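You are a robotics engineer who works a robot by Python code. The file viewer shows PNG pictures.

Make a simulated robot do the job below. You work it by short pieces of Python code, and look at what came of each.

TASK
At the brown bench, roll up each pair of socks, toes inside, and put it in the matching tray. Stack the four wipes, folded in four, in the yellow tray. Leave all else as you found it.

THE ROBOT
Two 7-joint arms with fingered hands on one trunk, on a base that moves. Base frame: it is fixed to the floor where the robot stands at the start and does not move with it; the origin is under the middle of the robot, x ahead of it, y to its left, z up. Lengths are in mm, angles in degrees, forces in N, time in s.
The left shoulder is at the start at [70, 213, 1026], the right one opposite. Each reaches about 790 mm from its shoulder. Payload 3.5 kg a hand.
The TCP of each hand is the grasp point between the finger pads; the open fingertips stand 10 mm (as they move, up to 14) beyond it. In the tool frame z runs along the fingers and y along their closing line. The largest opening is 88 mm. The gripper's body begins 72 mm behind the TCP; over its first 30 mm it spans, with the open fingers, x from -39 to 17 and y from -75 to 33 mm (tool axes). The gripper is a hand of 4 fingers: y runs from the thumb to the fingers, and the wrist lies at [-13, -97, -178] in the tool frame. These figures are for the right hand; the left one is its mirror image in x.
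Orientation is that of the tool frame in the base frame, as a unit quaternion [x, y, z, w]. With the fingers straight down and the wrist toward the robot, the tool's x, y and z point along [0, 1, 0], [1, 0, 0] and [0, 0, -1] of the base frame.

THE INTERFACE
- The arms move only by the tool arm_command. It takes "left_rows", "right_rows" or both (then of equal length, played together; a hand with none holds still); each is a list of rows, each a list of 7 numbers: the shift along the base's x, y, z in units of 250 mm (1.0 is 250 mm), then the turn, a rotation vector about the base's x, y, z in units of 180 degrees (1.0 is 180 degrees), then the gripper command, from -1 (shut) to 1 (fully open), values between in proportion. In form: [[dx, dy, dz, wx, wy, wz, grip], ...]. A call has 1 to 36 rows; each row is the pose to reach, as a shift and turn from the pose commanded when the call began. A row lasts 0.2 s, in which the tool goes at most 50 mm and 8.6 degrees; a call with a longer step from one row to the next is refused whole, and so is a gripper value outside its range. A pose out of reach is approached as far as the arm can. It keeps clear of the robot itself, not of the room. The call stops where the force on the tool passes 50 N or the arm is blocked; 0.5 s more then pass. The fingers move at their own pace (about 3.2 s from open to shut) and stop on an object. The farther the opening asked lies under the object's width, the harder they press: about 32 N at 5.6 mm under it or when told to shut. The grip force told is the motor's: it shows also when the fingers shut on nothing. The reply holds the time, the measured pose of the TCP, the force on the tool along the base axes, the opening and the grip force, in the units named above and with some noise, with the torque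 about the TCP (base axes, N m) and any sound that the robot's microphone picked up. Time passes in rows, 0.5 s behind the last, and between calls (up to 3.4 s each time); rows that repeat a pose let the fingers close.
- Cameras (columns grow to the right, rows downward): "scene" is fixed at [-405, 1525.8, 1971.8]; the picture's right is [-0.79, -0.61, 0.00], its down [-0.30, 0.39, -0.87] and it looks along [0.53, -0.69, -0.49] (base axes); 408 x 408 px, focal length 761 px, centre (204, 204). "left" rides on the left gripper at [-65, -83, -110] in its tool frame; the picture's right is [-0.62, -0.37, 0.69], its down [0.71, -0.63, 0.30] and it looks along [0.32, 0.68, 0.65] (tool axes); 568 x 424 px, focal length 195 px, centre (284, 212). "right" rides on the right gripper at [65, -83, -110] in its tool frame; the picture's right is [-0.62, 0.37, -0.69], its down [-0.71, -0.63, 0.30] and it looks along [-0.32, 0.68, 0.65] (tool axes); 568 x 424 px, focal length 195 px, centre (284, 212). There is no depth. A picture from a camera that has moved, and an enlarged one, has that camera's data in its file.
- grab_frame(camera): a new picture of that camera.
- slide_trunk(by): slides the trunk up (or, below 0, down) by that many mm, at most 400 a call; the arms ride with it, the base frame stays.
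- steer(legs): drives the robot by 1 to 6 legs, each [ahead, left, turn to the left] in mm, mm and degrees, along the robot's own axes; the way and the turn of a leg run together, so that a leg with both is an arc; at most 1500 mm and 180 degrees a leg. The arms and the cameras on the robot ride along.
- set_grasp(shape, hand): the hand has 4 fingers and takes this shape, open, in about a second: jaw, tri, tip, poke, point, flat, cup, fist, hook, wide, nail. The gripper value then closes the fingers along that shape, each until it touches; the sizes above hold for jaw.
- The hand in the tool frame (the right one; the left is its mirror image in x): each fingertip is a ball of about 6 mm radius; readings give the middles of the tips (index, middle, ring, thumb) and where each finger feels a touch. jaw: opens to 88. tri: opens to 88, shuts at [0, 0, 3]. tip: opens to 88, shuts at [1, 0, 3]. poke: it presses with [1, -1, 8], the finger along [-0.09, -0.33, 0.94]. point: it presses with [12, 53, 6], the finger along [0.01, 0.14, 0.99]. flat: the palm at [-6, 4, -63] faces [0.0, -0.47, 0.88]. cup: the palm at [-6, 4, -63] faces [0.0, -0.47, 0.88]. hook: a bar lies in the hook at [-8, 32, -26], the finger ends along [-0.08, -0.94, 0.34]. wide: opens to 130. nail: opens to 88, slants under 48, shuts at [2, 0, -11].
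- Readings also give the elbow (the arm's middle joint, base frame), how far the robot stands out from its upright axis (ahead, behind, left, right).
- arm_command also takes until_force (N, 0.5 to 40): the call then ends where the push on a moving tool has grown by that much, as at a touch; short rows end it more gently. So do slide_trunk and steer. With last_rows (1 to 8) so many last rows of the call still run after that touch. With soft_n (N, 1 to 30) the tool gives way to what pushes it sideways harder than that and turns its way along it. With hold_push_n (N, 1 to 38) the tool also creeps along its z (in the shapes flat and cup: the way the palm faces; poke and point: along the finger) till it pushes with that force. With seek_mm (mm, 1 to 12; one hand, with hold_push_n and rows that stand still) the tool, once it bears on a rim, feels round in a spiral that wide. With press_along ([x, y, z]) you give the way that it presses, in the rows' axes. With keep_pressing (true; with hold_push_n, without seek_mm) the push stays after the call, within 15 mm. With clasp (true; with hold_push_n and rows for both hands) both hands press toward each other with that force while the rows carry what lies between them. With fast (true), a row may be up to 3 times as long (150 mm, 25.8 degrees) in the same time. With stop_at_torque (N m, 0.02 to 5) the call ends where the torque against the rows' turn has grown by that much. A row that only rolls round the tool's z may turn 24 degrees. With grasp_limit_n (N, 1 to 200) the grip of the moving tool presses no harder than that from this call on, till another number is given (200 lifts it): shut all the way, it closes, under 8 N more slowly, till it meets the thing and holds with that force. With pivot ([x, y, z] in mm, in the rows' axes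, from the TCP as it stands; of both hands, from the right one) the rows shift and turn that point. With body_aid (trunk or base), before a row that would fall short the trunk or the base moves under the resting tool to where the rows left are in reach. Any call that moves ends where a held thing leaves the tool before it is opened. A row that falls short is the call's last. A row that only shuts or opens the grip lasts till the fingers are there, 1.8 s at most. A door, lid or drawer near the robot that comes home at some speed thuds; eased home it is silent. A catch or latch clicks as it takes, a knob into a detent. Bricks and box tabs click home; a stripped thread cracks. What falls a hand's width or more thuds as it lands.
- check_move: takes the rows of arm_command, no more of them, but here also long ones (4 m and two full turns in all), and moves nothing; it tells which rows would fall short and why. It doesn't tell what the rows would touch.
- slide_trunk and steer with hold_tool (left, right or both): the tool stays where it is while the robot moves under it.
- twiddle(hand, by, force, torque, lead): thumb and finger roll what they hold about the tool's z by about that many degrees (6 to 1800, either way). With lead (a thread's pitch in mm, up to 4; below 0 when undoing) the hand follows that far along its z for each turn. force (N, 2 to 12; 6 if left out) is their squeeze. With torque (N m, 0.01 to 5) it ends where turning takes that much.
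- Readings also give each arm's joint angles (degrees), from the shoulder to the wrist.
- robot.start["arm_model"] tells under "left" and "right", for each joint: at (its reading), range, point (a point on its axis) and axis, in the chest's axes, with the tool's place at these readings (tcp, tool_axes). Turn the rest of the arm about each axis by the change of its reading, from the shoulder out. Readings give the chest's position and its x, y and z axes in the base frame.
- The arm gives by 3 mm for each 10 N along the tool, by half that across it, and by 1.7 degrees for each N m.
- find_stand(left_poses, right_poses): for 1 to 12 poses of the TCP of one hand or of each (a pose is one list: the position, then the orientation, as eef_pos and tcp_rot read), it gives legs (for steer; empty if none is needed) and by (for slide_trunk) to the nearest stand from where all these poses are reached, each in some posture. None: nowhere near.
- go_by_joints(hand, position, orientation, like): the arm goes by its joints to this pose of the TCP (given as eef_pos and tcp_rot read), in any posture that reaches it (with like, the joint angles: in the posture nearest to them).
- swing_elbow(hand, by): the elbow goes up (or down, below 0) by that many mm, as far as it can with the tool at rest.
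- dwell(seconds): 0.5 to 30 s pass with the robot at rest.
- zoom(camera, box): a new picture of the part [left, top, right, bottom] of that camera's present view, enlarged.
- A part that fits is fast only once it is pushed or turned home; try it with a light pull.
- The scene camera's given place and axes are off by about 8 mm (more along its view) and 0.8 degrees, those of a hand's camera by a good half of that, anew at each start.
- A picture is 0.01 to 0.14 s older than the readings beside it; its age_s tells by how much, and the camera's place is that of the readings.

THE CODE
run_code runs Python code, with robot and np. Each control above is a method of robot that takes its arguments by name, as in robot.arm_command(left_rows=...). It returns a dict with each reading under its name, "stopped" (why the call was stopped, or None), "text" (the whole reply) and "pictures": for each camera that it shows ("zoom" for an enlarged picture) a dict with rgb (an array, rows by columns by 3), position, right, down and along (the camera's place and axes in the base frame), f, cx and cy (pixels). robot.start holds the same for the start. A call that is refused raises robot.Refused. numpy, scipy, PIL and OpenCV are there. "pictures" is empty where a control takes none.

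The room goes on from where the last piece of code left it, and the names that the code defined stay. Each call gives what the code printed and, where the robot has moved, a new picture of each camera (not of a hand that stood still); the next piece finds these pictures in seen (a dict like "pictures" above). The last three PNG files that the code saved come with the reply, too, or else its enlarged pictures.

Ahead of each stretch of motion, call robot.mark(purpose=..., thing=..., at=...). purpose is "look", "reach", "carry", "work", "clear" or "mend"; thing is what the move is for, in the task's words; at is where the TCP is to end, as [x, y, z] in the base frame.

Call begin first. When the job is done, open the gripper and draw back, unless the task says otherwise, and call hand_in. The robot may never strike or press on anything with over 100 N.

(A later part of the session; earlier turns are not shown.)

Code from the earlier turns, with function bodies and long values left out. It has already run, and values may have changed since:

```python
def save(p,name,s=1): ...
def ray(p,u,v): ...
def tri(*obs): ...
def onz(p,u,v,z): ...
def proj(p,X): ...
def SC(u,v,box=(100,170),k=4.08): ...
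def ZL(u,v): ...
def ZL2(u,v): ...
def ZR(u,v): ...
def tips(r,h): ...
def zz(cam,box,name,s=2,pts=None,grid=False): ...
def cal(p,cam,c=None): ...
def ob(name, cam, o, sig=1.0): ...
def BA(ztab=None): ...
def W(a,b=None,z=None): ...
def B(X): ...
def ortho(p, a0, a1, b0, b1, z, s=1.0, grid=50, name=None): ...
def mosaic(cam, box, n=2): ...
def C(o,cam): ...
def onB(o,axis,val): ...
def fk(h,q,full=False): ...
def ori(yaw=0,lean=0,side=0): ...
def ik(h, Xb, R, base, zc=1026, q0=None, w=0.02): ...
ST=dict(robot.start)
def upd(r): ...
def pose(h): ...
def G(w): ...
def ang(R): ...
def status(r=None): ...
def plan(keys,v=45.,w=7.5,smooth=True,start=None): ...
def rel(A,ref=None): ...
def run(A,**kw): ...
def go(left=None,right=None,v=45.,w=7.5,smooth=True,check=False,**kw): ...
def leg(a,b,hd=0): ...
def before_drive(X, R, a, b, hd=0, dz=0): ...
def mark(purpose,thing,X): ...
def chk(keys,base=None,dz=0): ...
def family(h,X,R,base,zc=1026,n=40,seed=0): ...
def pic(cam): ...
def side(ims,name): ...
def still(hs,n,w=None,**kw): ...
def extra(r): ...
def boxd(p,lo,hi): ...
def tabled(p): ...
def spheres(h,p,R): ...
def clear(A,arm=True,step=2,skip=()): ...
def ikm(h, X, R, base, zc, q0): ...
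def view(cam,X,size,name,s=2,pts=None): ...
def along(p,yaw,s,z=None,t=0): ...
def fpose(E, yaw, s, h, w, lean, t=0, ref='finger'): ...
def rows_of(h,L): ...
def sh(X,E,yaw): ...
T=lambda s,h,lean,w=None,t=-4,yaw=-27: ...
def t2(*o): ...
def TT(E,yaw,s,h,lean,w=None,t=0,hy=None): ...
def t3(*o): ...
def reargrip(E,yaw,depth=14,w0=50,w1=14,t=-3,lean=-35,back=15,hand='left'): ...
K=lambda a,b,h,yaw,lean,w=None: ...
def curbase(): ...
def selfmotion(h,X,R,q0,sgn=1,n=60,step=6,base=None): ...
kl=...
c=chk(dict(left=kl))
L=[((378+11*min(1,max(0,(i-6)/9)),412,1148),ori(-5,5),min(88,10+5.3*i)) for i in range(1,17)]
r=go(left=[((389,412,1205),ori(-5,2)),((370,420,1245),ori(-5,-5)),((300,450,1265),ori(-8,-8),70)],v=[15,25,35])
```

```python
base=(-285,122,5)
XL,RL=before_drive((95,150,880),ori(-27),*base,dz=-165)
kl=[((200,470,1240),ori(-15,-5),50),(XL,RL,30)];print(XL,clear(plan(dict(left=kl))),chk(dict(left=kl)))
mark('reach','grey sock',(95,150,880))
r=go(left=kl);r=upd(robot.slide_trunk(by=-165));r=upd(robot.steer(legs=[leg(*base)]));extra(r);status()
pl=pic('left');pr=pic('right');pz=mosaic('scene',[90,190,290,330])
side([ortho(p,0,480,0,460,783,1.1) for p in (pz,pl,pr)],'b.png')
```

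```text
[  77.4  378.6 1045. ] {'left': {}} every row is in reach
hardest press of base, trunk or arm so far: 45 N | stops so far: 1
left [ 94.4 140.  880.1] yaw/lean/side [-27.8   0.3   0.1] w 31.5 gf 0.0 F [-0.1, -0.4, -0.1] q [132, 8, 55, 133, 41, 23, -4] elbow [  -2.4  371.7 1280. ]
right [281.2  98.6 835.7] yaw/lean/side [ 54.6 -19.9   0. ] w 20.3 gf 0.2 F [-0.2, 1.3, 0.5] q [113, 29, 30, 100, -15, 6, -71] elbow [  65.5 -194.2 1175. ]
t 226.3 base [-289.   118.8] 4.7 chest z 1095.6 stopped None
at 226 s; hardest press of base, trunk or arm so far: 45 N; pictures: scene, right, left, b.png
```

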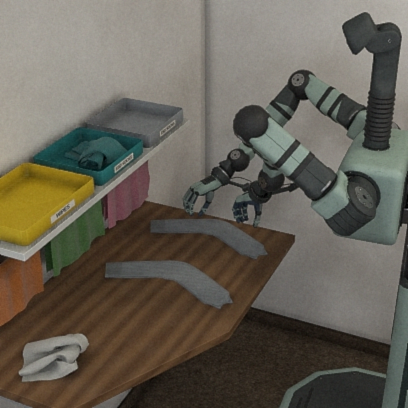

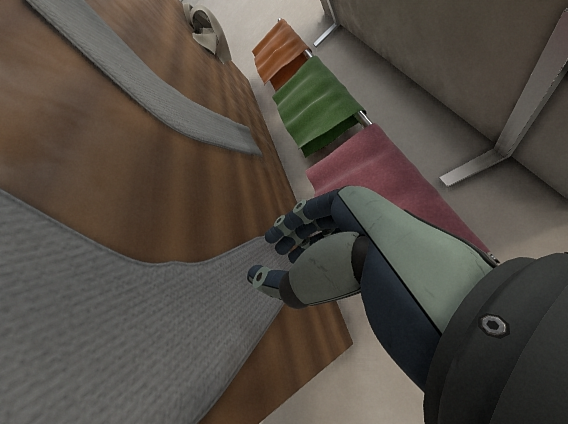

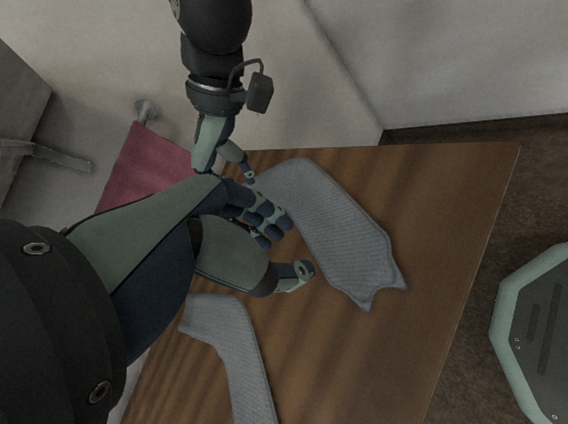

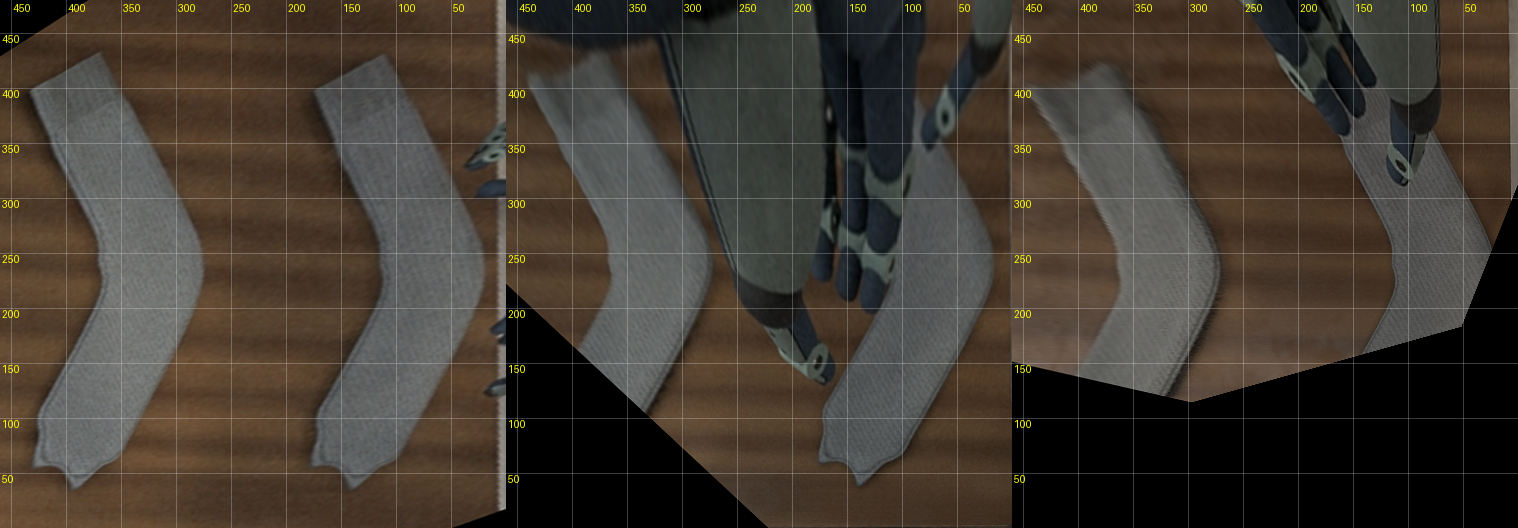

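```python
pt=(95,128);pc=(381,130)
keys=dict(left=[(pt+(825,),ori(-27),34),(pt+(799,),None,34)],right=[(pc+(822,),ori(28),38),(pc+(798,),None,38)])
print(clear(plan(keys)));c=chk(keys);print(c)
lift=dict(left=[((97,118,840),None),((80,122,915),None)],right=[((374,120,840),ori(26,-4)),((352,118,912),ori(22,-14))])
if c=='every row is in reach':
    mark('reach','grey sock',pt+(793,))
    go(**keys,v=[35,18]);still(['left','right'],4,hold_push_n=3);still(['left','right'],2,0,hold_push_n=3,grasp_limit_n=8);status()
    print(ST['left_fingertips'],ST['right_fingertips'])
    zz('right',[200,190,340,295],'b.png',s=1)
    print(clear(plan(lift,v=[18,28]),step=1))
    mark('carry','grey sock',(352,118,912))
    r=go(**lift,v=[18,28]);extra(r);status()
    pz=view('scene',(230,130,850),480,'a.png')
```

```text
{'left': {}, 'right': {'shelf': (33, 'j5', 3)}}
Traceback (most recent call last):
  File "code71", line 3, in <module>
    print(clear(plan(keys)));c=chk(keys);print(c)
                               ~~~^^^^^^
  File "code11", line 8, in chk
    t=robot.check_move(**rel(A))['text']
                         ~~~^^^
  File "code10", line 40, in rel
    out[h+'_rows']=[[float(x) for x in np.r_[(p-p0)/250,(R*R0.inv()).as_rotvec()/np.pi,g]] for p,R,g in L]
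                                                         ~^~~~~~~~~
TypeError: unsupported operand type(s) for *: 'NoneType' and 'scipy.spatial.transform._rotation.Rotation'
at 226 s; hardest press of base, trunk or arm so far: 45 N; pictures: none, as the robot has not moved
```

```python
keys=dict(left=[(pt+(825,),ori(-27),34),(pt+(799,),ori(-27),34)],right=[(pc+(822,),ori(28),38),(pc+(798,),ori(28),38)])
c=chk(keys);print(c)
if c=='every row is in reach':
    mark('reach','grey sock',pt+(793,))
    go(**keys,v=[35,18]);still(['left','right'],4,hold_push_n=3);still(['left','right'],2,0,hold_push_n=3,grasp_limit_n=8);status()
    print(ST['left_fingertips'],ST['right_fingertips'])
    zz('right',[200,190,340,295],'b.png',s=1)
    cl=clear(plan(lift,v=[18,28]),step=1);print(cl)
    if all(v[0]>3 for h in cl for k,v in cl[h].items() if k!='IKerr'):
        mark('carry','grey sock',(352,118,912))
        r=go(**lift,v=[18,28]);extra(r);status()
    pz=view('scene',(230,130,850),480,'a.png')
```

```text
every row is in reach
left [ 96.8 127.7 793.7] yaw/lean/side [-27.1   0.    0. ] w 0.0 gf 7.8 F [0.2, 0.1, 2.7] q [117, -1, 48, 126, 37, 36, -6] elbow [  40.6  331.8 1213.1]
right [381.1 130.5 792. ] yaw/lean/side [28.2 -0.1  0. ] w 0.0 gf 8.3 F [-0.4, 0.1, 3.7] q [102, 2, 35, 60, 18, -7, -36] elbow [  93.4  -54.8 1136.1]
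t 232.9 base [-289.   118.6] 4.7 chest z 1095.5 stopped None
[[-6.1, 3.1, 4.6], [10.9, -1.1, 3.1], [22.9, -1.9, 1.1], [0.5, -6.6, 3.0]] [[6.9, 4.2, 3.7], [-8.8, 2.0, 3.8], [-22.9, -2.2, 0.6], [-0.3, -6.6, 4.2]]
Traceback (most recent call last):
  File "code72", line 8, in <module>
    cl=clear(plan(lift,v=[18,28]),step=1);print(cl)
                  ^^^^
NameError: name 'lift' is not defined
at 233 s; hardest press of base, trunk or arm so far: 45 N; pictures: scene, right, left, b.png
```

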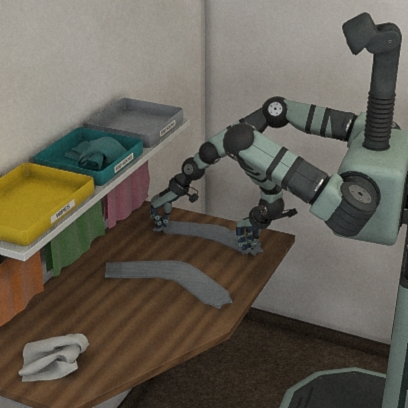

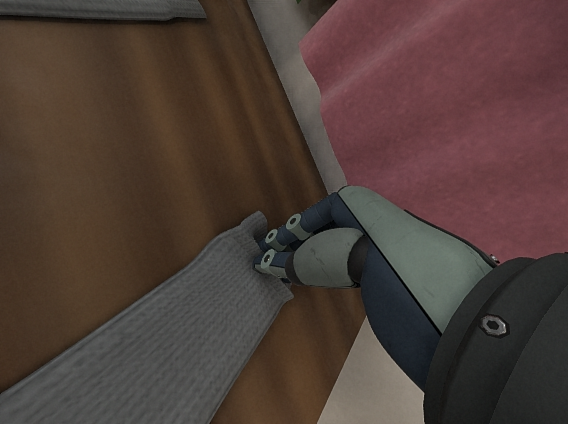

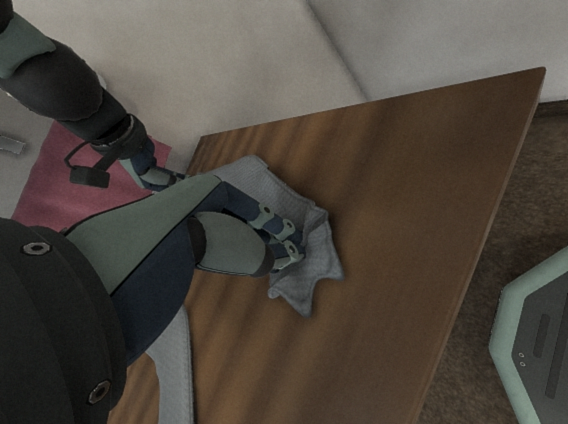

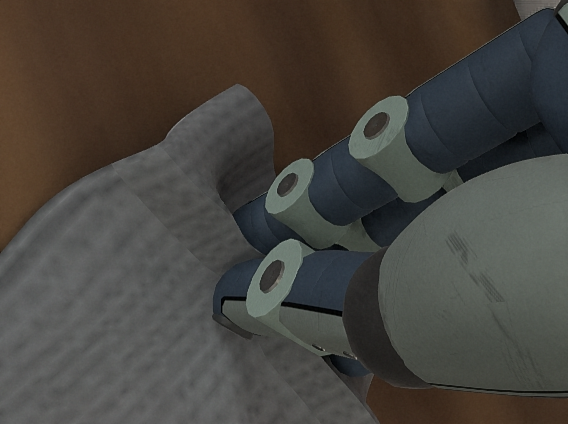

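```python
lift=dict(left=[((97,120,840),ori(-27)),((76,128,922),ori(-27))],right=[((372,122,840),ori(26,-4)),((354,120,918),ori(22,-14))])
cl=clear(plan(lift,v=[18,28]),step=1);print(cl)
def safe(cl,m=3): return all(v[0]>m for h in cl for k,v in cl[h].items() if k!='IKerr')
if safe(cl):
    mark('carry','grey sock',(354,315,918))
    r=go(**lift,v=[18,28]);extra(r);status()
pz=view('scene',(230,130,850),480,'a.png')
```

```text
{'left': {}, 'right': {'shelf': (34, 'ring', 5)}}
left joints allow a turn about the tool's z of: [150.0, -40.0] | right joints allow a turn about the tool's z of: [80.0, -100.0] | hardest press of base, trunk or arm so far: 45 N | stops so far: 1
left [ 75.8 128.3 921.2] yaw/lean/side [-26.9   0.    0. ] w 0.0 gf 2.8 F [0.0, -0.6, -0.5] q [140, 7, 62, 136, 44, 16, 4] elbow [ -30.7  363.8 1312.1]
right [353.5 120.4 916.8] yaw/lean/side [ 21.9 -13.8   0.1] w 0.0 gf 8.4 F [0.2, 1.5, 0.2] q [124, 12, 39, 91, 22, 14, -26] elbow [  60.3 -107.7 1239. ]
t 235.3 base [-289.   118.6] 4.7 chest z 1095.8 stopped None
at 235 s; hardest press of base, trunk or arm so far: 45 N; pictures: scene, right, left, a.png
```

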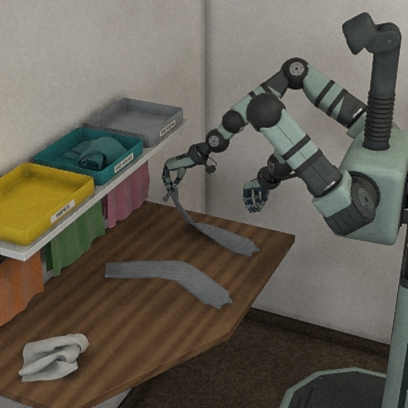

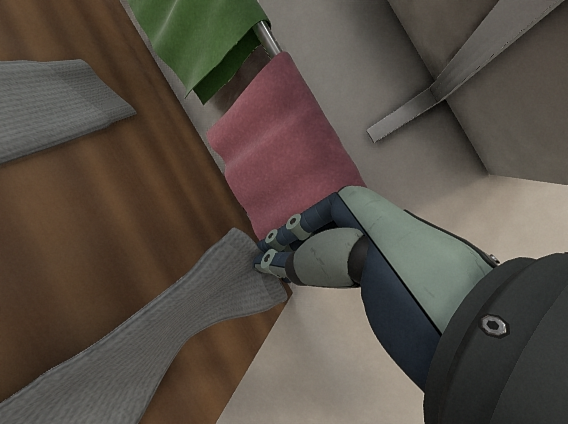

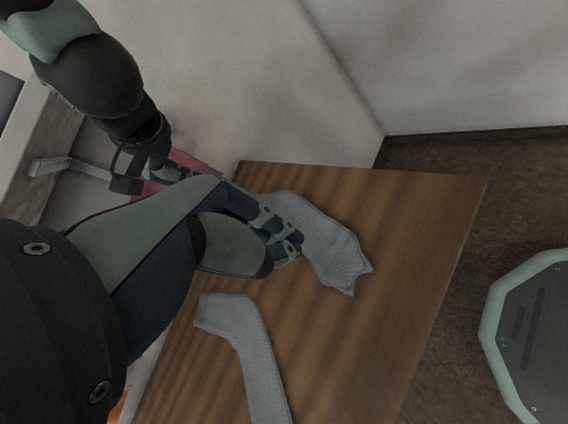

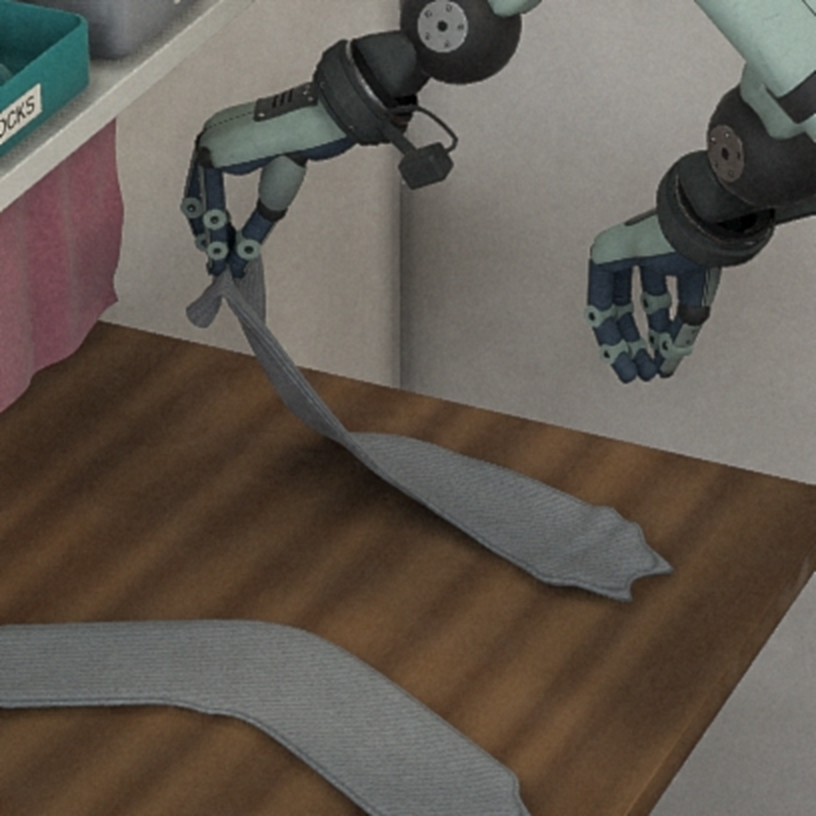

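```python
print(ST['left_fingertips'],ST['right_fingertips'])
pl=pic('left');pz=mosaic('scene',[180,200,290,290])
side([ortho(p,0,220,0,220,783,2.2,grid=20) for p in (pz,pl)],'b.png')
```

```text
[[-6.1, 3.1, 4.6], [9.2, 0.5, 2.7], [23.1, 1.5, 0.5], [1.1, -2.9, 1.5]] [[6.9, 4.2, 3.7], [-8.8, 2.0, 3.8], [-22.9, -2.2, 0.6], [-0.3, -6.6, 4.2]]
at 235 s; hardest press of base, trunk or arm so far: 45 N; pictures: b.png
```

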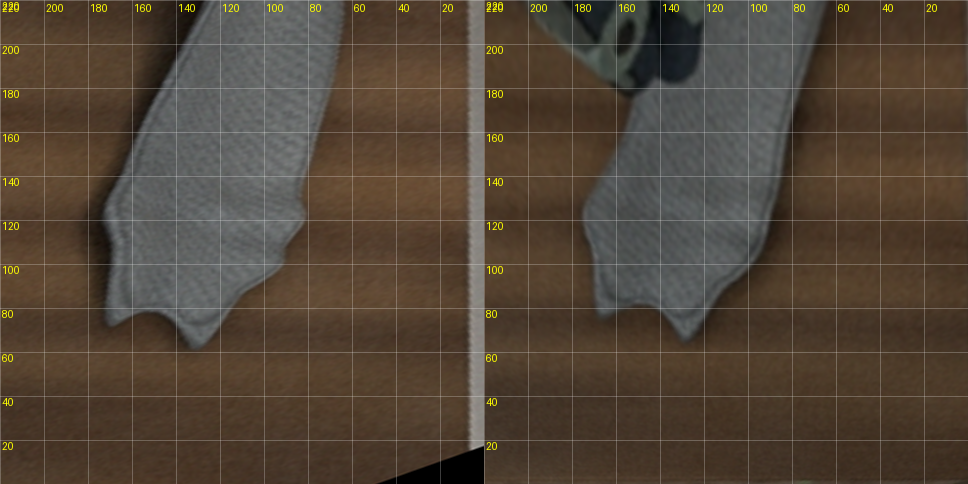

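```python
pt=(113,133)
mark('mend','grey sock',pt+(793,))
go(left=[(pt+(850,),ori(-17),40),(pt+(799,),ori(-15),48)],v=[22,15]);still(['left'],4,hold_push_n=4);still(['left'],2,0,hold_push_n=4,grasp_limit_n=8);status();print(ST['left_fingertips'])
zz('left',[240,200,380,305],'b.png',s=1)
mark('carry','grey sock',(90,128,922))
r=go(left=[((112,131,825),ori(-17)),((92,128,922),ori(-24))],v=[12,28]);status();print(ST['left_fingertips'])
pz=view('scene',(230,130,850),480,'a.png')
```

```text
left [112.5 132.7 794.3] yaw/lean/side [-14.9  -0.2   0.1] w 0.0 gf 8.0 F [0.5, -0.1, 4.9] q [119, -8, 47, 123, 45, 33, 14] elbow [  34.9  298.2 1219.9]
right [353.6 120.1 916.9] yaw/lean/side [ 21.9 -13.8   0.1] w 0.0 gf 8.0 F [-0.1, 1.6, 0.1] q [124, 12, 39, 91, 22, 13, -26] elbow [  60.3 -107.7 1239. ]
t 241.4 base [-289.   118.6] 4.7 chest z 1096.0 stopped None
[[-6.1, 6.3, 3.5], [8.9, 3.7, 3.9], [22.8, -2.5, 0.2], [0.4, -7.3, 4.2]]
left [ 90.9 128.2 920.8] yaw/lean/side [-24.2   0.2  -0.3] w 0.0 gf 8.2 F [-0.1, -0.1, -0.5] q [140, 6, 60, 133, 43, 15, 5] elbow [ -29.8  358.7 1313. ]
right [354.2 120.  916.9] yaw/lean/side [ 21.8 -13.8   0.1] w 0.0 gf 7.9 F [0.2, 1.7, 0.2] q [124, 12, 39, 91, 22, 13, -26] elbow [  60.3 -107.7 1239. ]
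t 243.5 base [-289.   118.6] 4.7 chest z 1096.1 stopped None
[[-6.1, 6.3, 3.5], [8.6, 3.5, 6.0], [22.8, -2.5, 0.2], [-0.6, -5.7, 3.7]]
at 244 s; hardest press of base, trunk or arm so far: 45 N; pictures: scene, left, b.png, a.png
```

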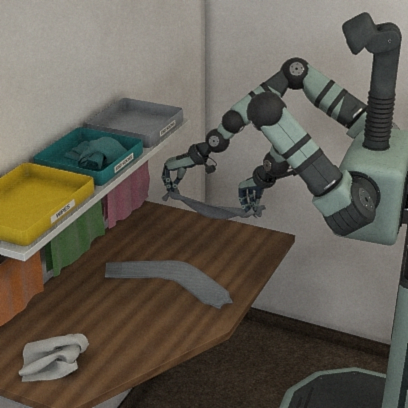

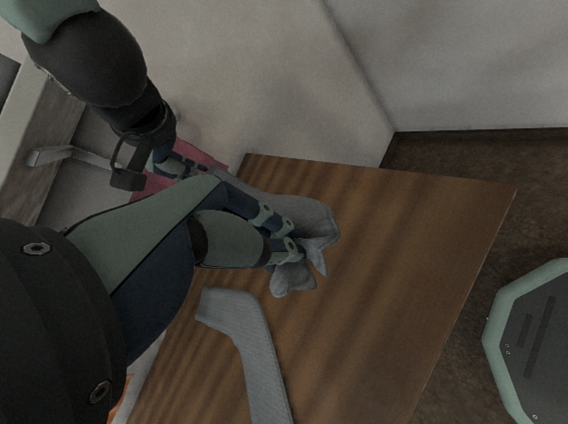

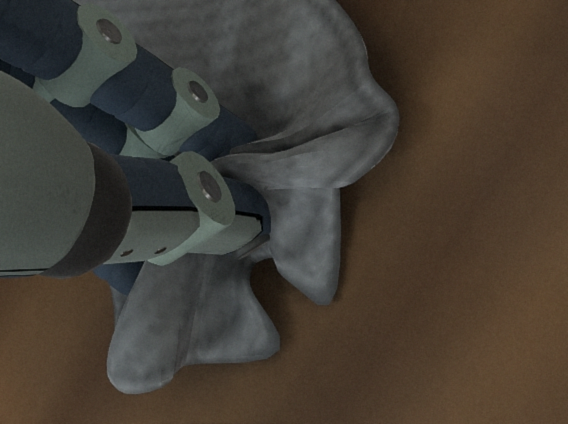

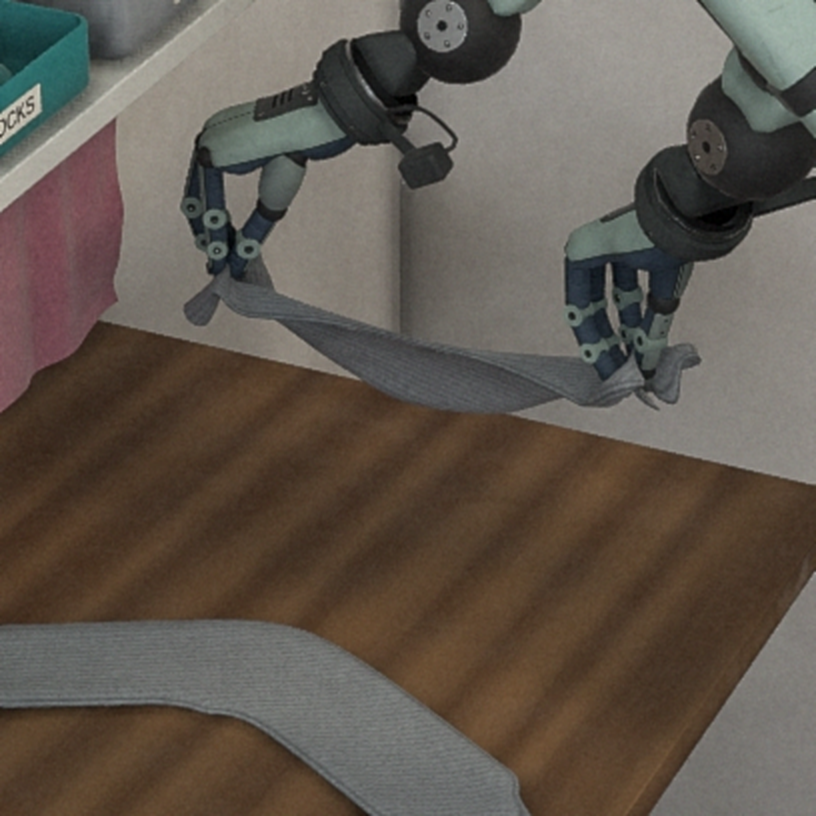

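```python
mark('carry','grey sock',(366,382,800))
r=upd(robot.steer(legs=[leg(-285,318,4.7)]));status()
keys=dict(left=[((102,326,885),ori(-26)),((106,357,843),ori(-27)),((108,378,800),ori(-27))],right=[((360,324,882),ori(25,-6)),((364,357,843),ori(28,0)),((366,383,800),ori(28,0))])
cl=clear(plan(keys,v=18));c=chk(keys);print(cl,c)
if safe(cl) and c=='every row is in reach':
    r=go(**keys,v=18);extra(r);status()
pz=view('scene',(230,370,800),480,'a.png');pl=pic('left');pr=pic('right')
side([ortho(p,0,460,250,470,786,1.7,grid=20) for p in (pz,pl,pr)],'b.png')
```

```text
left [ 95.7 335.2 920.4] yaw/lean/side [-24.3   0.1  -0.2] w 0.0 gf 8.1 F [0.2, -0.6, -0.4] q [140, 6, 60, 133, 43, 15, 5] elbow [ -24.3  564.8 1311.9]
right [358.1 326.1 917.1] yaw/lean/side [ 21.6 -13.8  -0.1] w 0.0 gf 7.7 F [-0.1, 1.7, 0.1] q [124, 12, 39, 91, 22, 13, -26] elbow [  63.6   98.2 1239.1]
t 245.9 base [-276.2  327.6] 4.2 chest z 1096.0 stopped None
{'left': {}, 'right': {'shelf': (26, 'j6', 1)}} every row is in reach
left joints allow a turn about the tool's z of: [150.0, -70.0] | right joints allow a turn about the tool's z of: [40.0, -50.0] | hardest press of base, trunk or arm so far: 45 N | stops so far: 1
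left [108.4 377.4 800.3] yaw/lean/side [-26.9  -0.1   0.3] w 0.0 gf 8.3 F [-0.1, -0.4, -0.2] q [119, 8, 43, 130, 31, 37, -15] elbow [  39.4  585.6 1222. ]
right [366.  382.7 800. ] yaw/lean/side [27.7  0.   0. ] w 0.0 gf 8.2 F [0.1, 0.7, 0.6] q [104, -4, 36, 62, 21, -6, -31] elbow [  91.4  180.8 1145. ]
t 248.8 base [-276.2  327.7] 4.2 chest z 1095.9 stopped None
at 249 s; hardest press of base, trunk or arm so far: 45 N; pictures: scene, right, left, a.png, b.png
```

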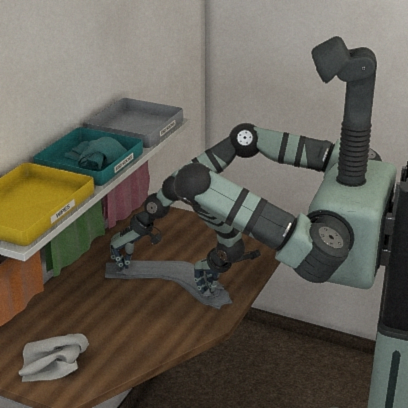

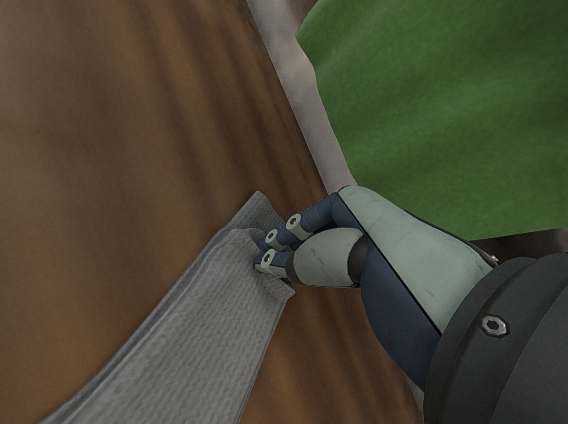

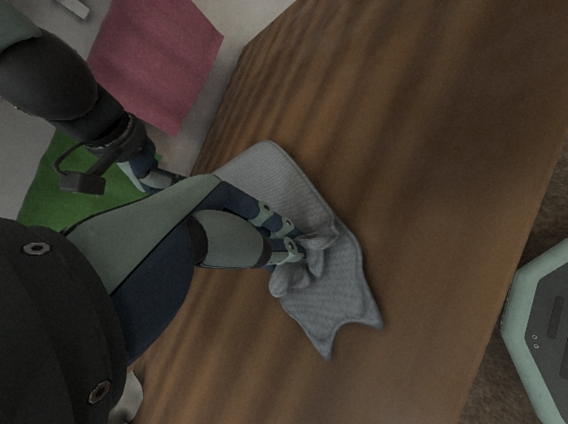

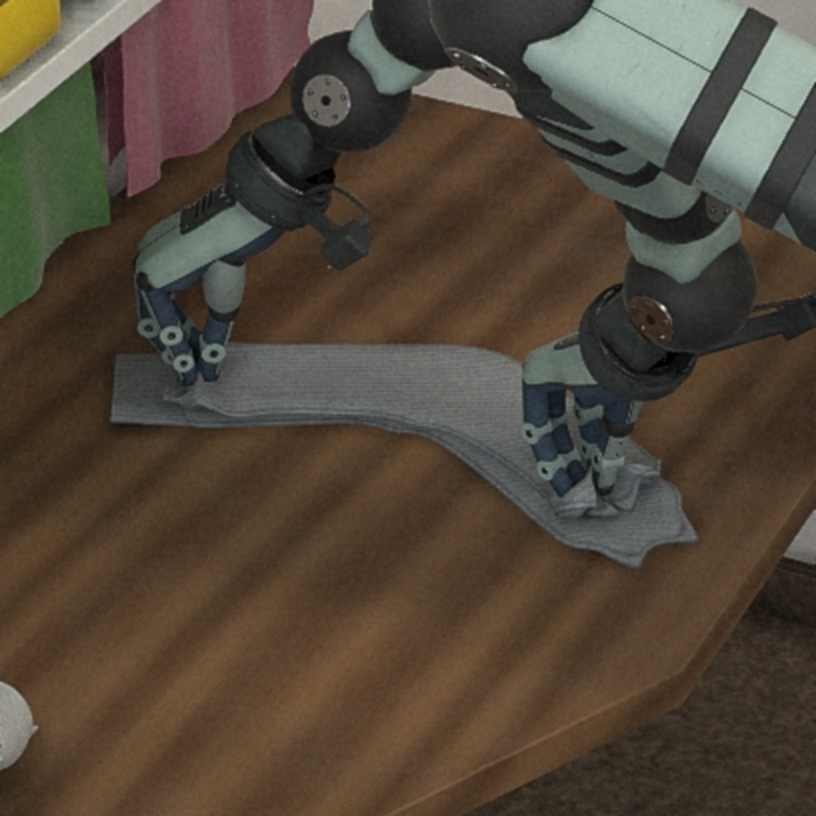

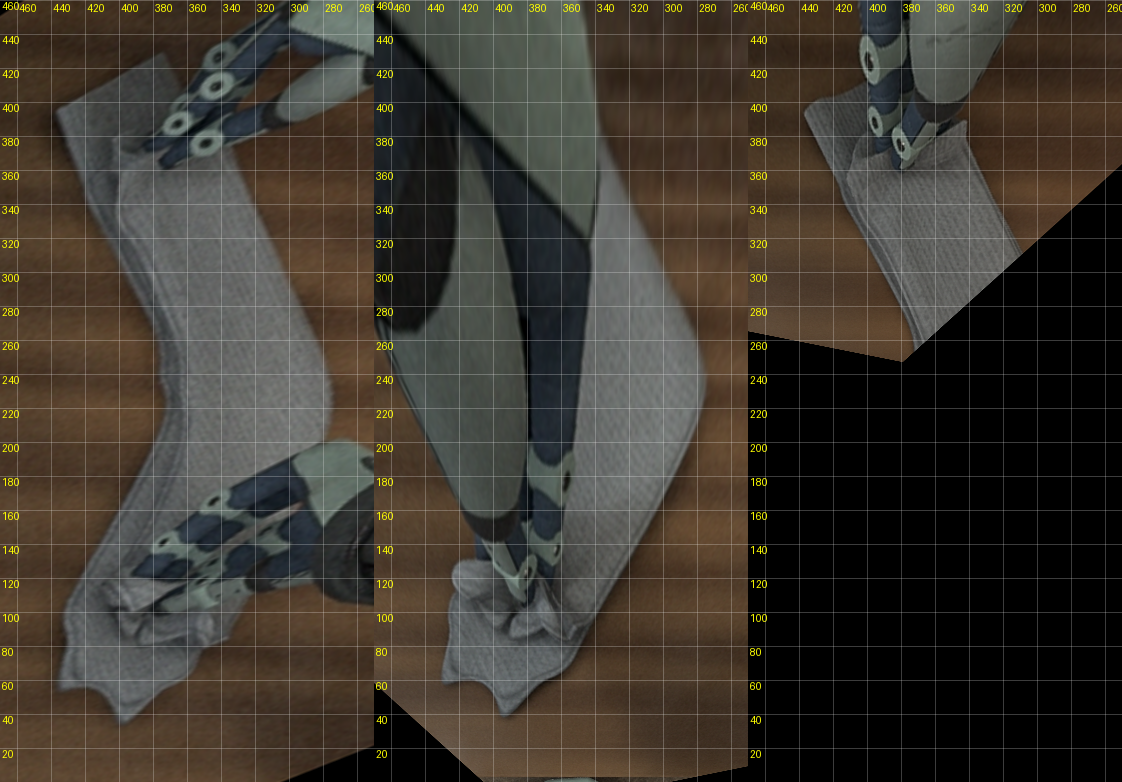

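```python
pt=(108,382);pc=(366,387)
go(left=[(pt+(796,),ori(-27))],right=[(pc+(795.5,),ori(28))],v=6)
A={'left':[],'right':[]}
for i in range(1,11):
    wl=min(48,5.3*i);wr=min(40,5.3*i)
    A['left'].append((W(along(pt+(0,),-27,-wl/2,796)),ori(-27),G(wl)));A['right'].append((W(along(pc+(0,),28,wr/2,795.5)),ori(28),G(wr)))
mark('clear','grey sock',(90,392,840))
r=run(A);status()
base=(-375,262,0)
XR,RR=before_drive((185,195,838),ori(50,-20),*base)
keys=dict(left=[((88,392,815),ori(-27)),((90,392,845),ori(-24,-3),50)],right=[((380,394,825),ori(28,-3)),(XR,RR,20)])
cl=clear(plan(keys));c=chk(keys);print(XR,cl,c)
if safe(cl) and c=='every row is in reach':
    go(**keys,v=[20,40]);r=upd(robot.steer(legs=[leg(*base)],hold_tool='left'));extra(r);status()
pz=view('scene',(230,370,800),480,'a.png');pl=pic('left')
side([ortho(p,0,460,250,470,786,1.7,grid=20) for p in (pz,pl)],'b.png');view('left',(70,395,790),150,'c.png');
```

```text
left [ 86.5 393.8 794.8] yaw/lean/side [-26.9  -0.3   0. ] w 51.3 gf 0.0 F [-0.6, -0.1, 1.1] q [118, 10, 41, 135, 31, 43, -15] elbow [  39.8  598.  1216.1]
right [383.4 398.1 794.4] yaw/lean/side [28.3  0.   0. ] w 41.0 gf 0.1 F [-0.2, 0.5, 0.3] q [99, -8, 34, 49, 21, -12, -32] elbow [  89.3  202.2 1120. ]
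t 252.2 base [-276.2  327.7] 4.2 chest z 1095.9 stopped None
[287.2 301.9 838. ] {'left': {}, 'right': {}} every row is in reach
hardest press of base, trunk or arm so far: 45 N | stops so far: 1
left [ 88.4 393.2 844.6] yaw/lean/side [-24.2  -2.8   0.2] w 50.4 gf 0.0 F [0.2, -0.6, -0.2] q [128, 33, 34, 126, 23, 26, -38] elbow [ -93.4  624.3 1233.1]
right [184.3 196.  838.4] yaw/lean/side [ 50.1 -20.1   0.1] w 19.3 gf 0.0 F [0.1, 1.6, 0.4] q [114, 27, 26, 100, -18, 6, -69] elbow [ -52.   -70.8 1182.9]
t 257.6 base [-379.5  262.2] 0.1 chest z 1095.8 stopped None
at 258 s; hardest press of base, trunk or arm so far: 45 N; pictures: scene, right, left, a.png, b.png, c.png
```

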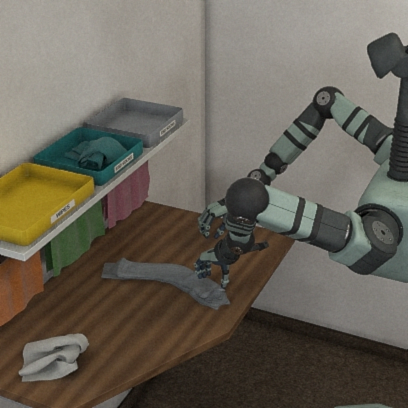

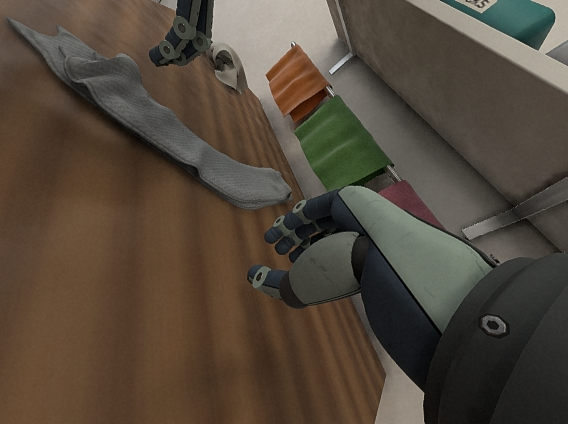

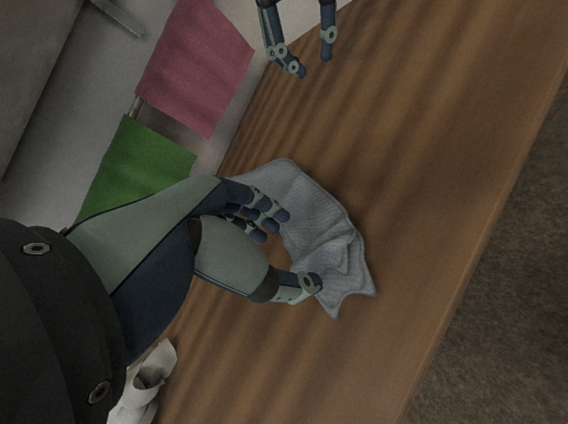

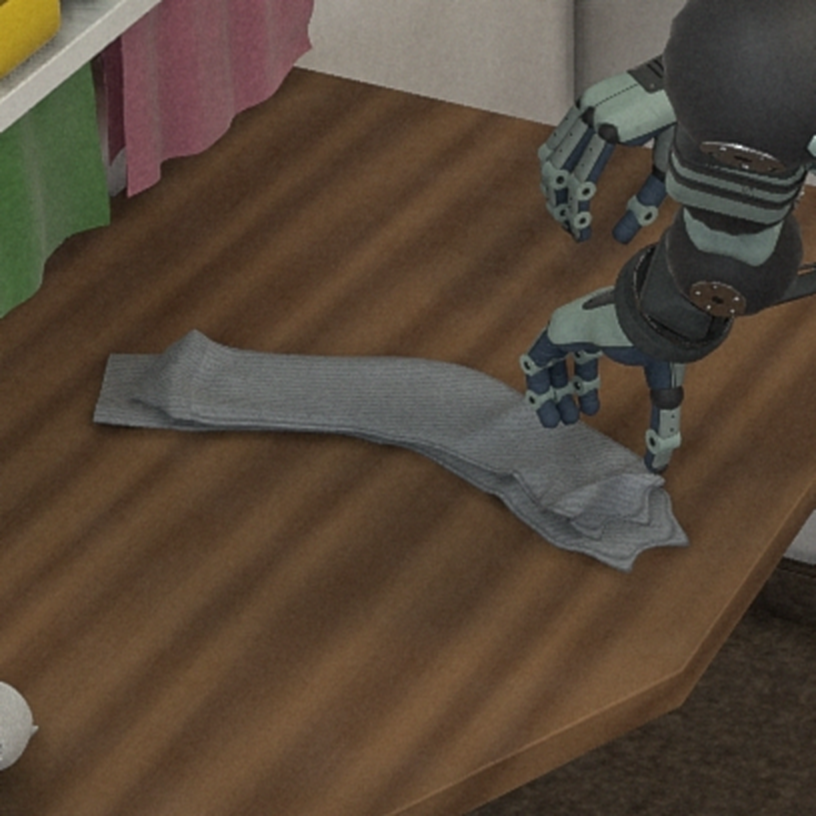

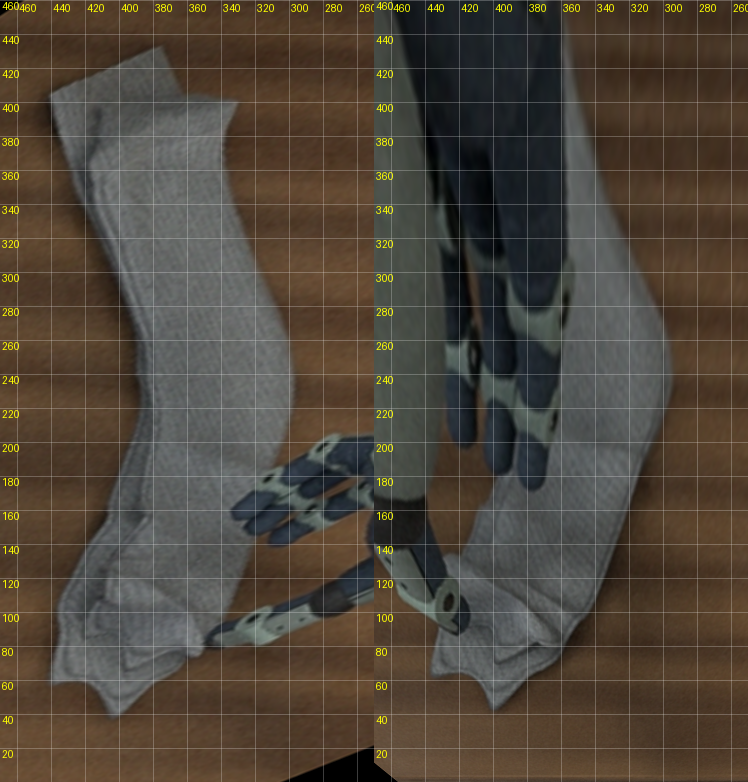

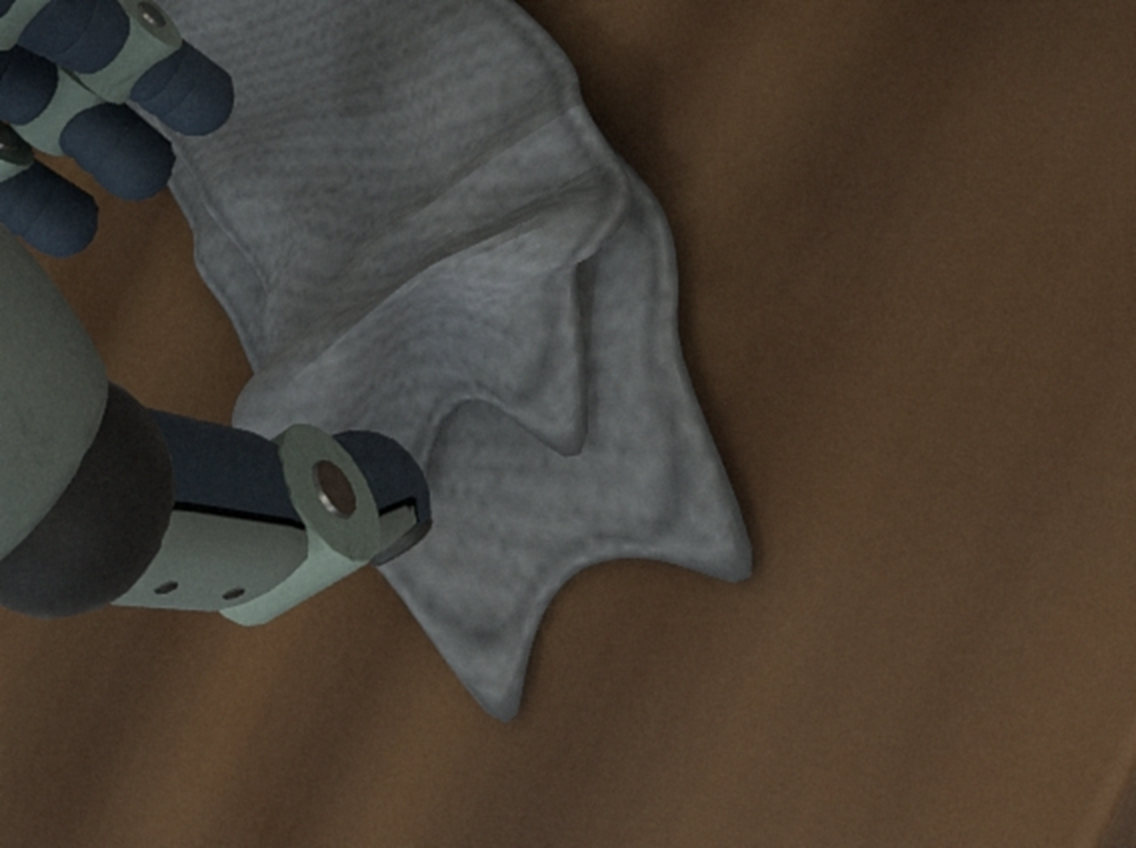

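```python
E=(0,441);y=-25;t=-4
mark('reach','grey socks',fpose(E,y,111,6,70,5,t)[0])
r=upd(robot.slide_trunk(by=35,hold_tool='left'))
pre=[fpose(E,y,111,35,64,4,t),fpose(E,y,111,14,70,5,t)]
seq=[(111,5,70),(100,5,70),(86,5,70),(73,2,70),(62,-6,70),(52,-14,70),(43,-22,70),(34,-30,70),(25,-37,70),(16,-43,70),(8,-47,70),(4,-48,68)]
L=[fpose(E,y,s,5.5,w,ln,t) for s,ln,w in seq]
k=dict(left=pre+L+[fpose(E,y,2,5.5,0,-48,t)]);c=chk(k);print(c,clear(plan(k,v=30)))
if c=='every row is in reach':
    go(left=pre,v=[20,12]);r=go(left=[fpose(E,y,111,1,70,5,t)],v=2.5,until_force=2.0);status();print(B(tips(ST,'left')))
```

```text
every row is in reach {'left': {'table': (28, 'knuckle', 8)}}
STOP: stopped in row 4 (left hand): the force on the tool changed by as much as was asked; the commanded pose now lies on the row's line, as far along as the tool got
left [ 61.9 407.5 800.4] yaw/lean/side [-25.    4.7   0. ] w 69.3 gf 0.0 F [0.1, -0.9, 1.0] q [116, 31, 30, 122, 19, 27, -42] elbow [ -65.9  614.9 1225. ]
right [184.5 196.  873.1] yaw/lean/side [ 50.1 -20.1   0.1] w 19.3 gf 0.0 F [0.0, 1.8, 0.7] q [114, 27, 26, 100, -18, 7, -69] elbow [ -52.6  -71.8 1218.1]
t 261.5 base [-379.5  262.2] 0.1 chest z 1131.3 stopped stopped in row 4 (left hand): the force on the tool changed by as much as was asked; the commanded pose now lies on the row's line, as far along as the tool got
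[[ 96.8 386.9 793.6]
 [102.4 399.2 793.9]
 [109.8 411.  797. ]
 [ 24.1 425.5 800.3]]
at 261 s; hardest press of base, trunk or arm so far: 45 N; pictures: scene, right, left
```

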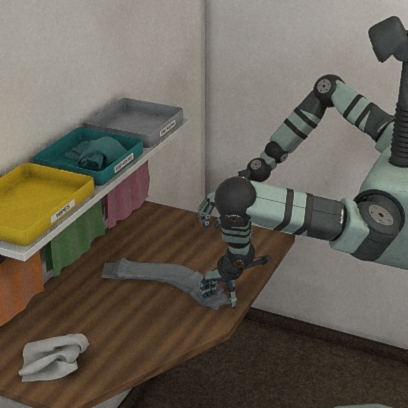

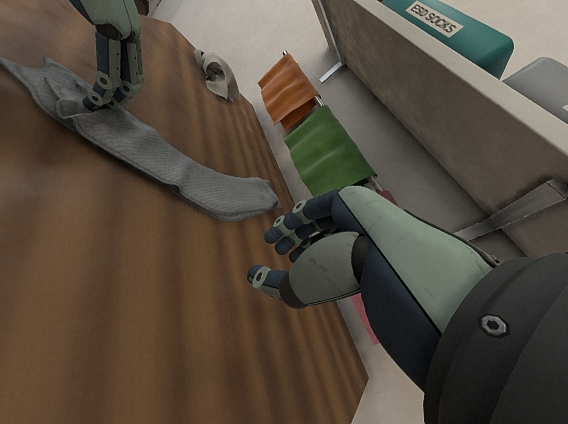

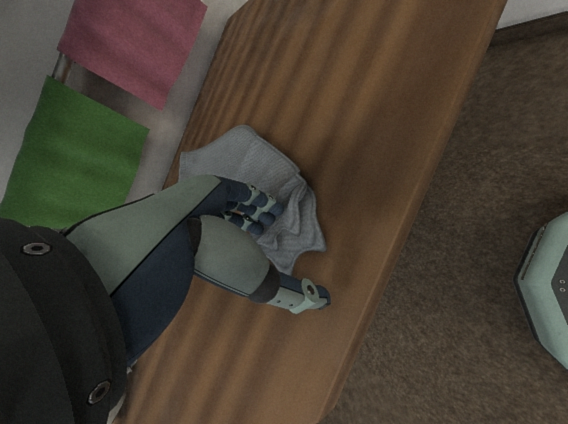

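```python
L=[fpose(E,y,s,h,w,ln,t) for (s,ln,w),h in zip(seq,[8.3]*4+[8,7.7,7.4,7,7,7,7,7])]
mark('work','grey socks',L[-1][0])
r=run(rows_of('left',L));extra(r);status();print(B(tips(ST,'left')))
view('left',(-5,440,775),170,'b.png');view('scene',(20,430,785),220,'a.png');
```

```text
left joints allow a turn about the tool's z of: [90.0, -110.0] | hardest press of base, trunk or arm so far: 45 N | stops so far: 1
left [-24.4 448.4 762.1] yaw/lean/side [-25.1 -47.6   0.1] w 68.2 gf 0.1 F [0.1, 0.0, 1.2] q [41, 57, 46, 114, -83, 3, -138] elbow [-211.4  712.7  983.9]
right [184.6 196.4 873.4] yaw/lean/side [ 50.1 -20.1   0.1] w 19.3 gf 0.0 F [0.2, 1.7, 0.5] q [114, 27, 26, 100, -18, 6, -69] elbow [ -52.5  -70.7 1218.1]
t 264.4 base [-379.5  262.2] 0.1 chest z 1131.5 stopped None
[[-3.000e-01  4.310e+02  7.898e+02]
 [ 6.900e+00  4.434e+02  7.894e+02]
 [ 1.060e+01  4.581e+02  7.924e+02]
 [-4.740e+01  4.593e+02  7.298e+02]]
at 264 s; hardest press of base, trunk or arm so far: 45 N; pictures: scene, left, b.png, a.png
```

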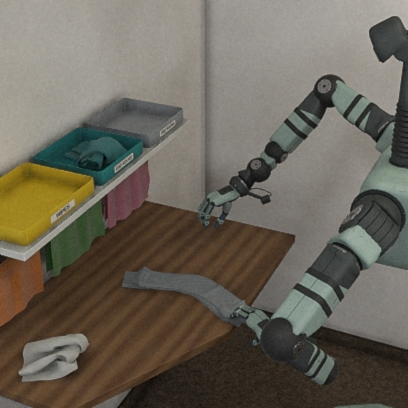

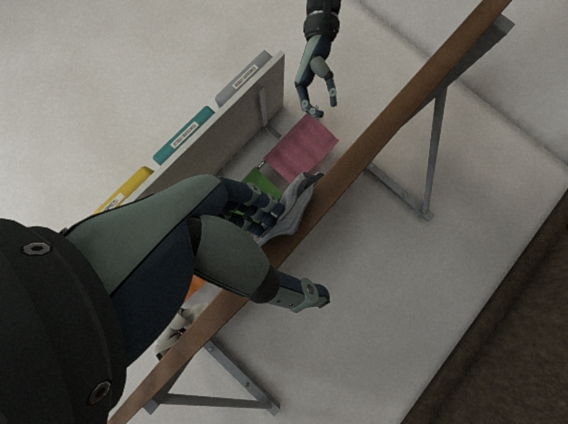

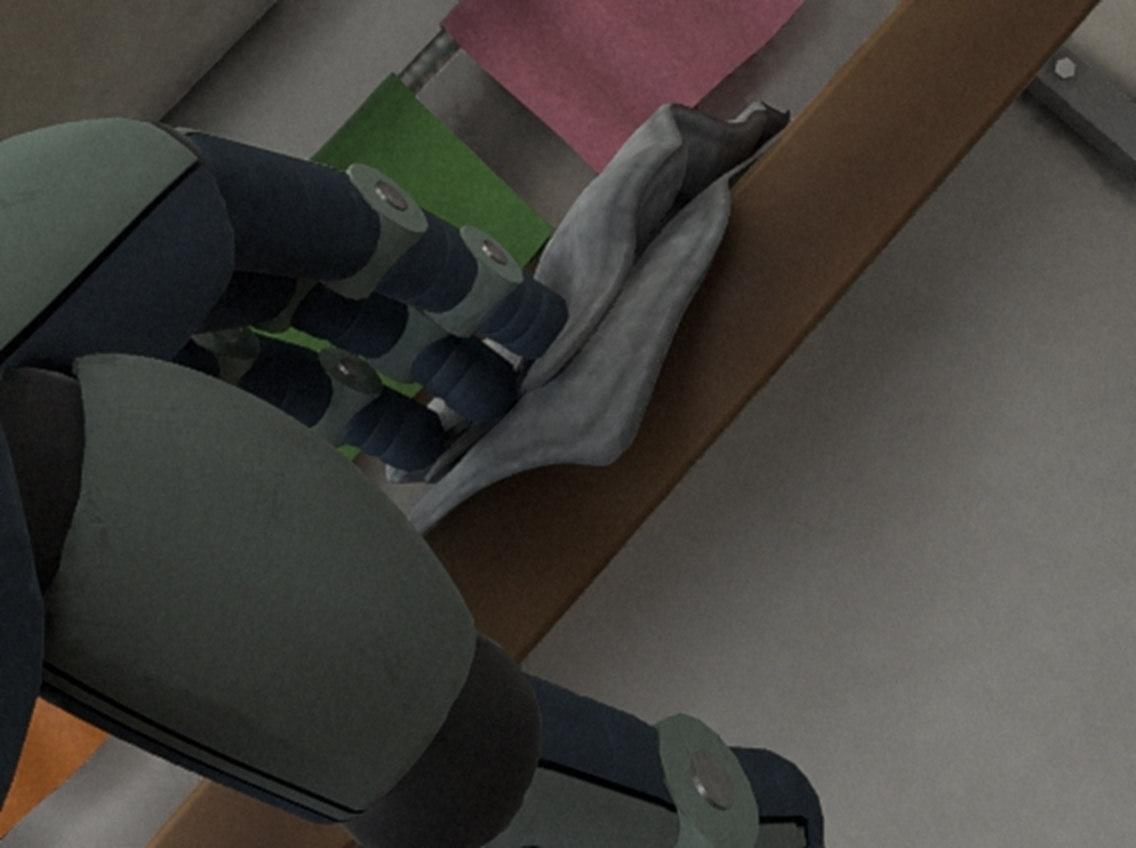

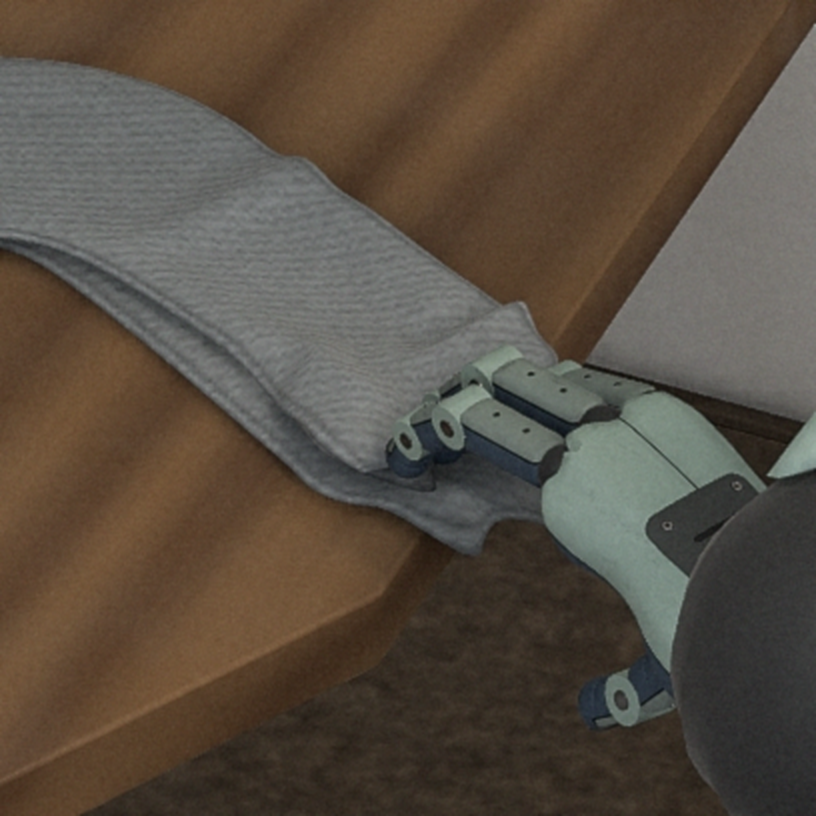

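```python
L=[fpose(E,y,3-i/13,7.5,max(0,68-5.3*i),-48+6*i/13,t) for i in range(1,14)];L+=[L[-1]]*2
print(chk(dict(left=L[3::4])))
r=run(rows_of('left',L),grasp_limit_n=8);extra(r);status();print(B(tips(ST,'left')),ST['left_fingertips'])
view('left',(0,440,785),130,'b.png');pz=view('scene',(30,425,785),220,'a.png');
```

```text
every row is in reach
left_mean force: [0.11, -0.45, 1.43] | right_mean force: [0.21, 1.8, 0.67] | left joints allow a turn about the tool's z of: [70.0, -100.0] | hardest press of base, trunk or arm so far: 45 N | stops so far: 1
left [ -6.4 439.  789.7] yaw/lean/side [-25.3 -42.1   0.3] w 0.0 gf 8.2 F [0.3, -0.7, 2.1] q [42, 65, 56, 126, -68, 10, -143] elbow [-225.1  732.5 1011. ]
right [184.5 196.2 873.4] yaw/lean/side [ 50.1 -20.1   0.1] w 19.3 gf 0.1 F [0.2, 1.7, 0.8] q [114, 27, 26, 100, -18, 6, -69] elbow [ -52.3  -71.9 1217. ]
t 267.8 base [-379.5  262.2] 0.1 chest z 1130.5 stopped None
[[ -4.8 431.4 788.7]
 [  1.6 445.  788. ]
 [  4.7 460.8 788.2]
 [-10.3 440.7 780.4]] [[-6.2, 2.8, 3.9], [8.8, 2.3, 4.4], [24.4, -0.5, 1.7], [-0.2, -9.4, 4.1]]
at 268 s; hardest press of base, trunk or arm so far: 45 N; pictures: scene, left, b.png, a.png
```

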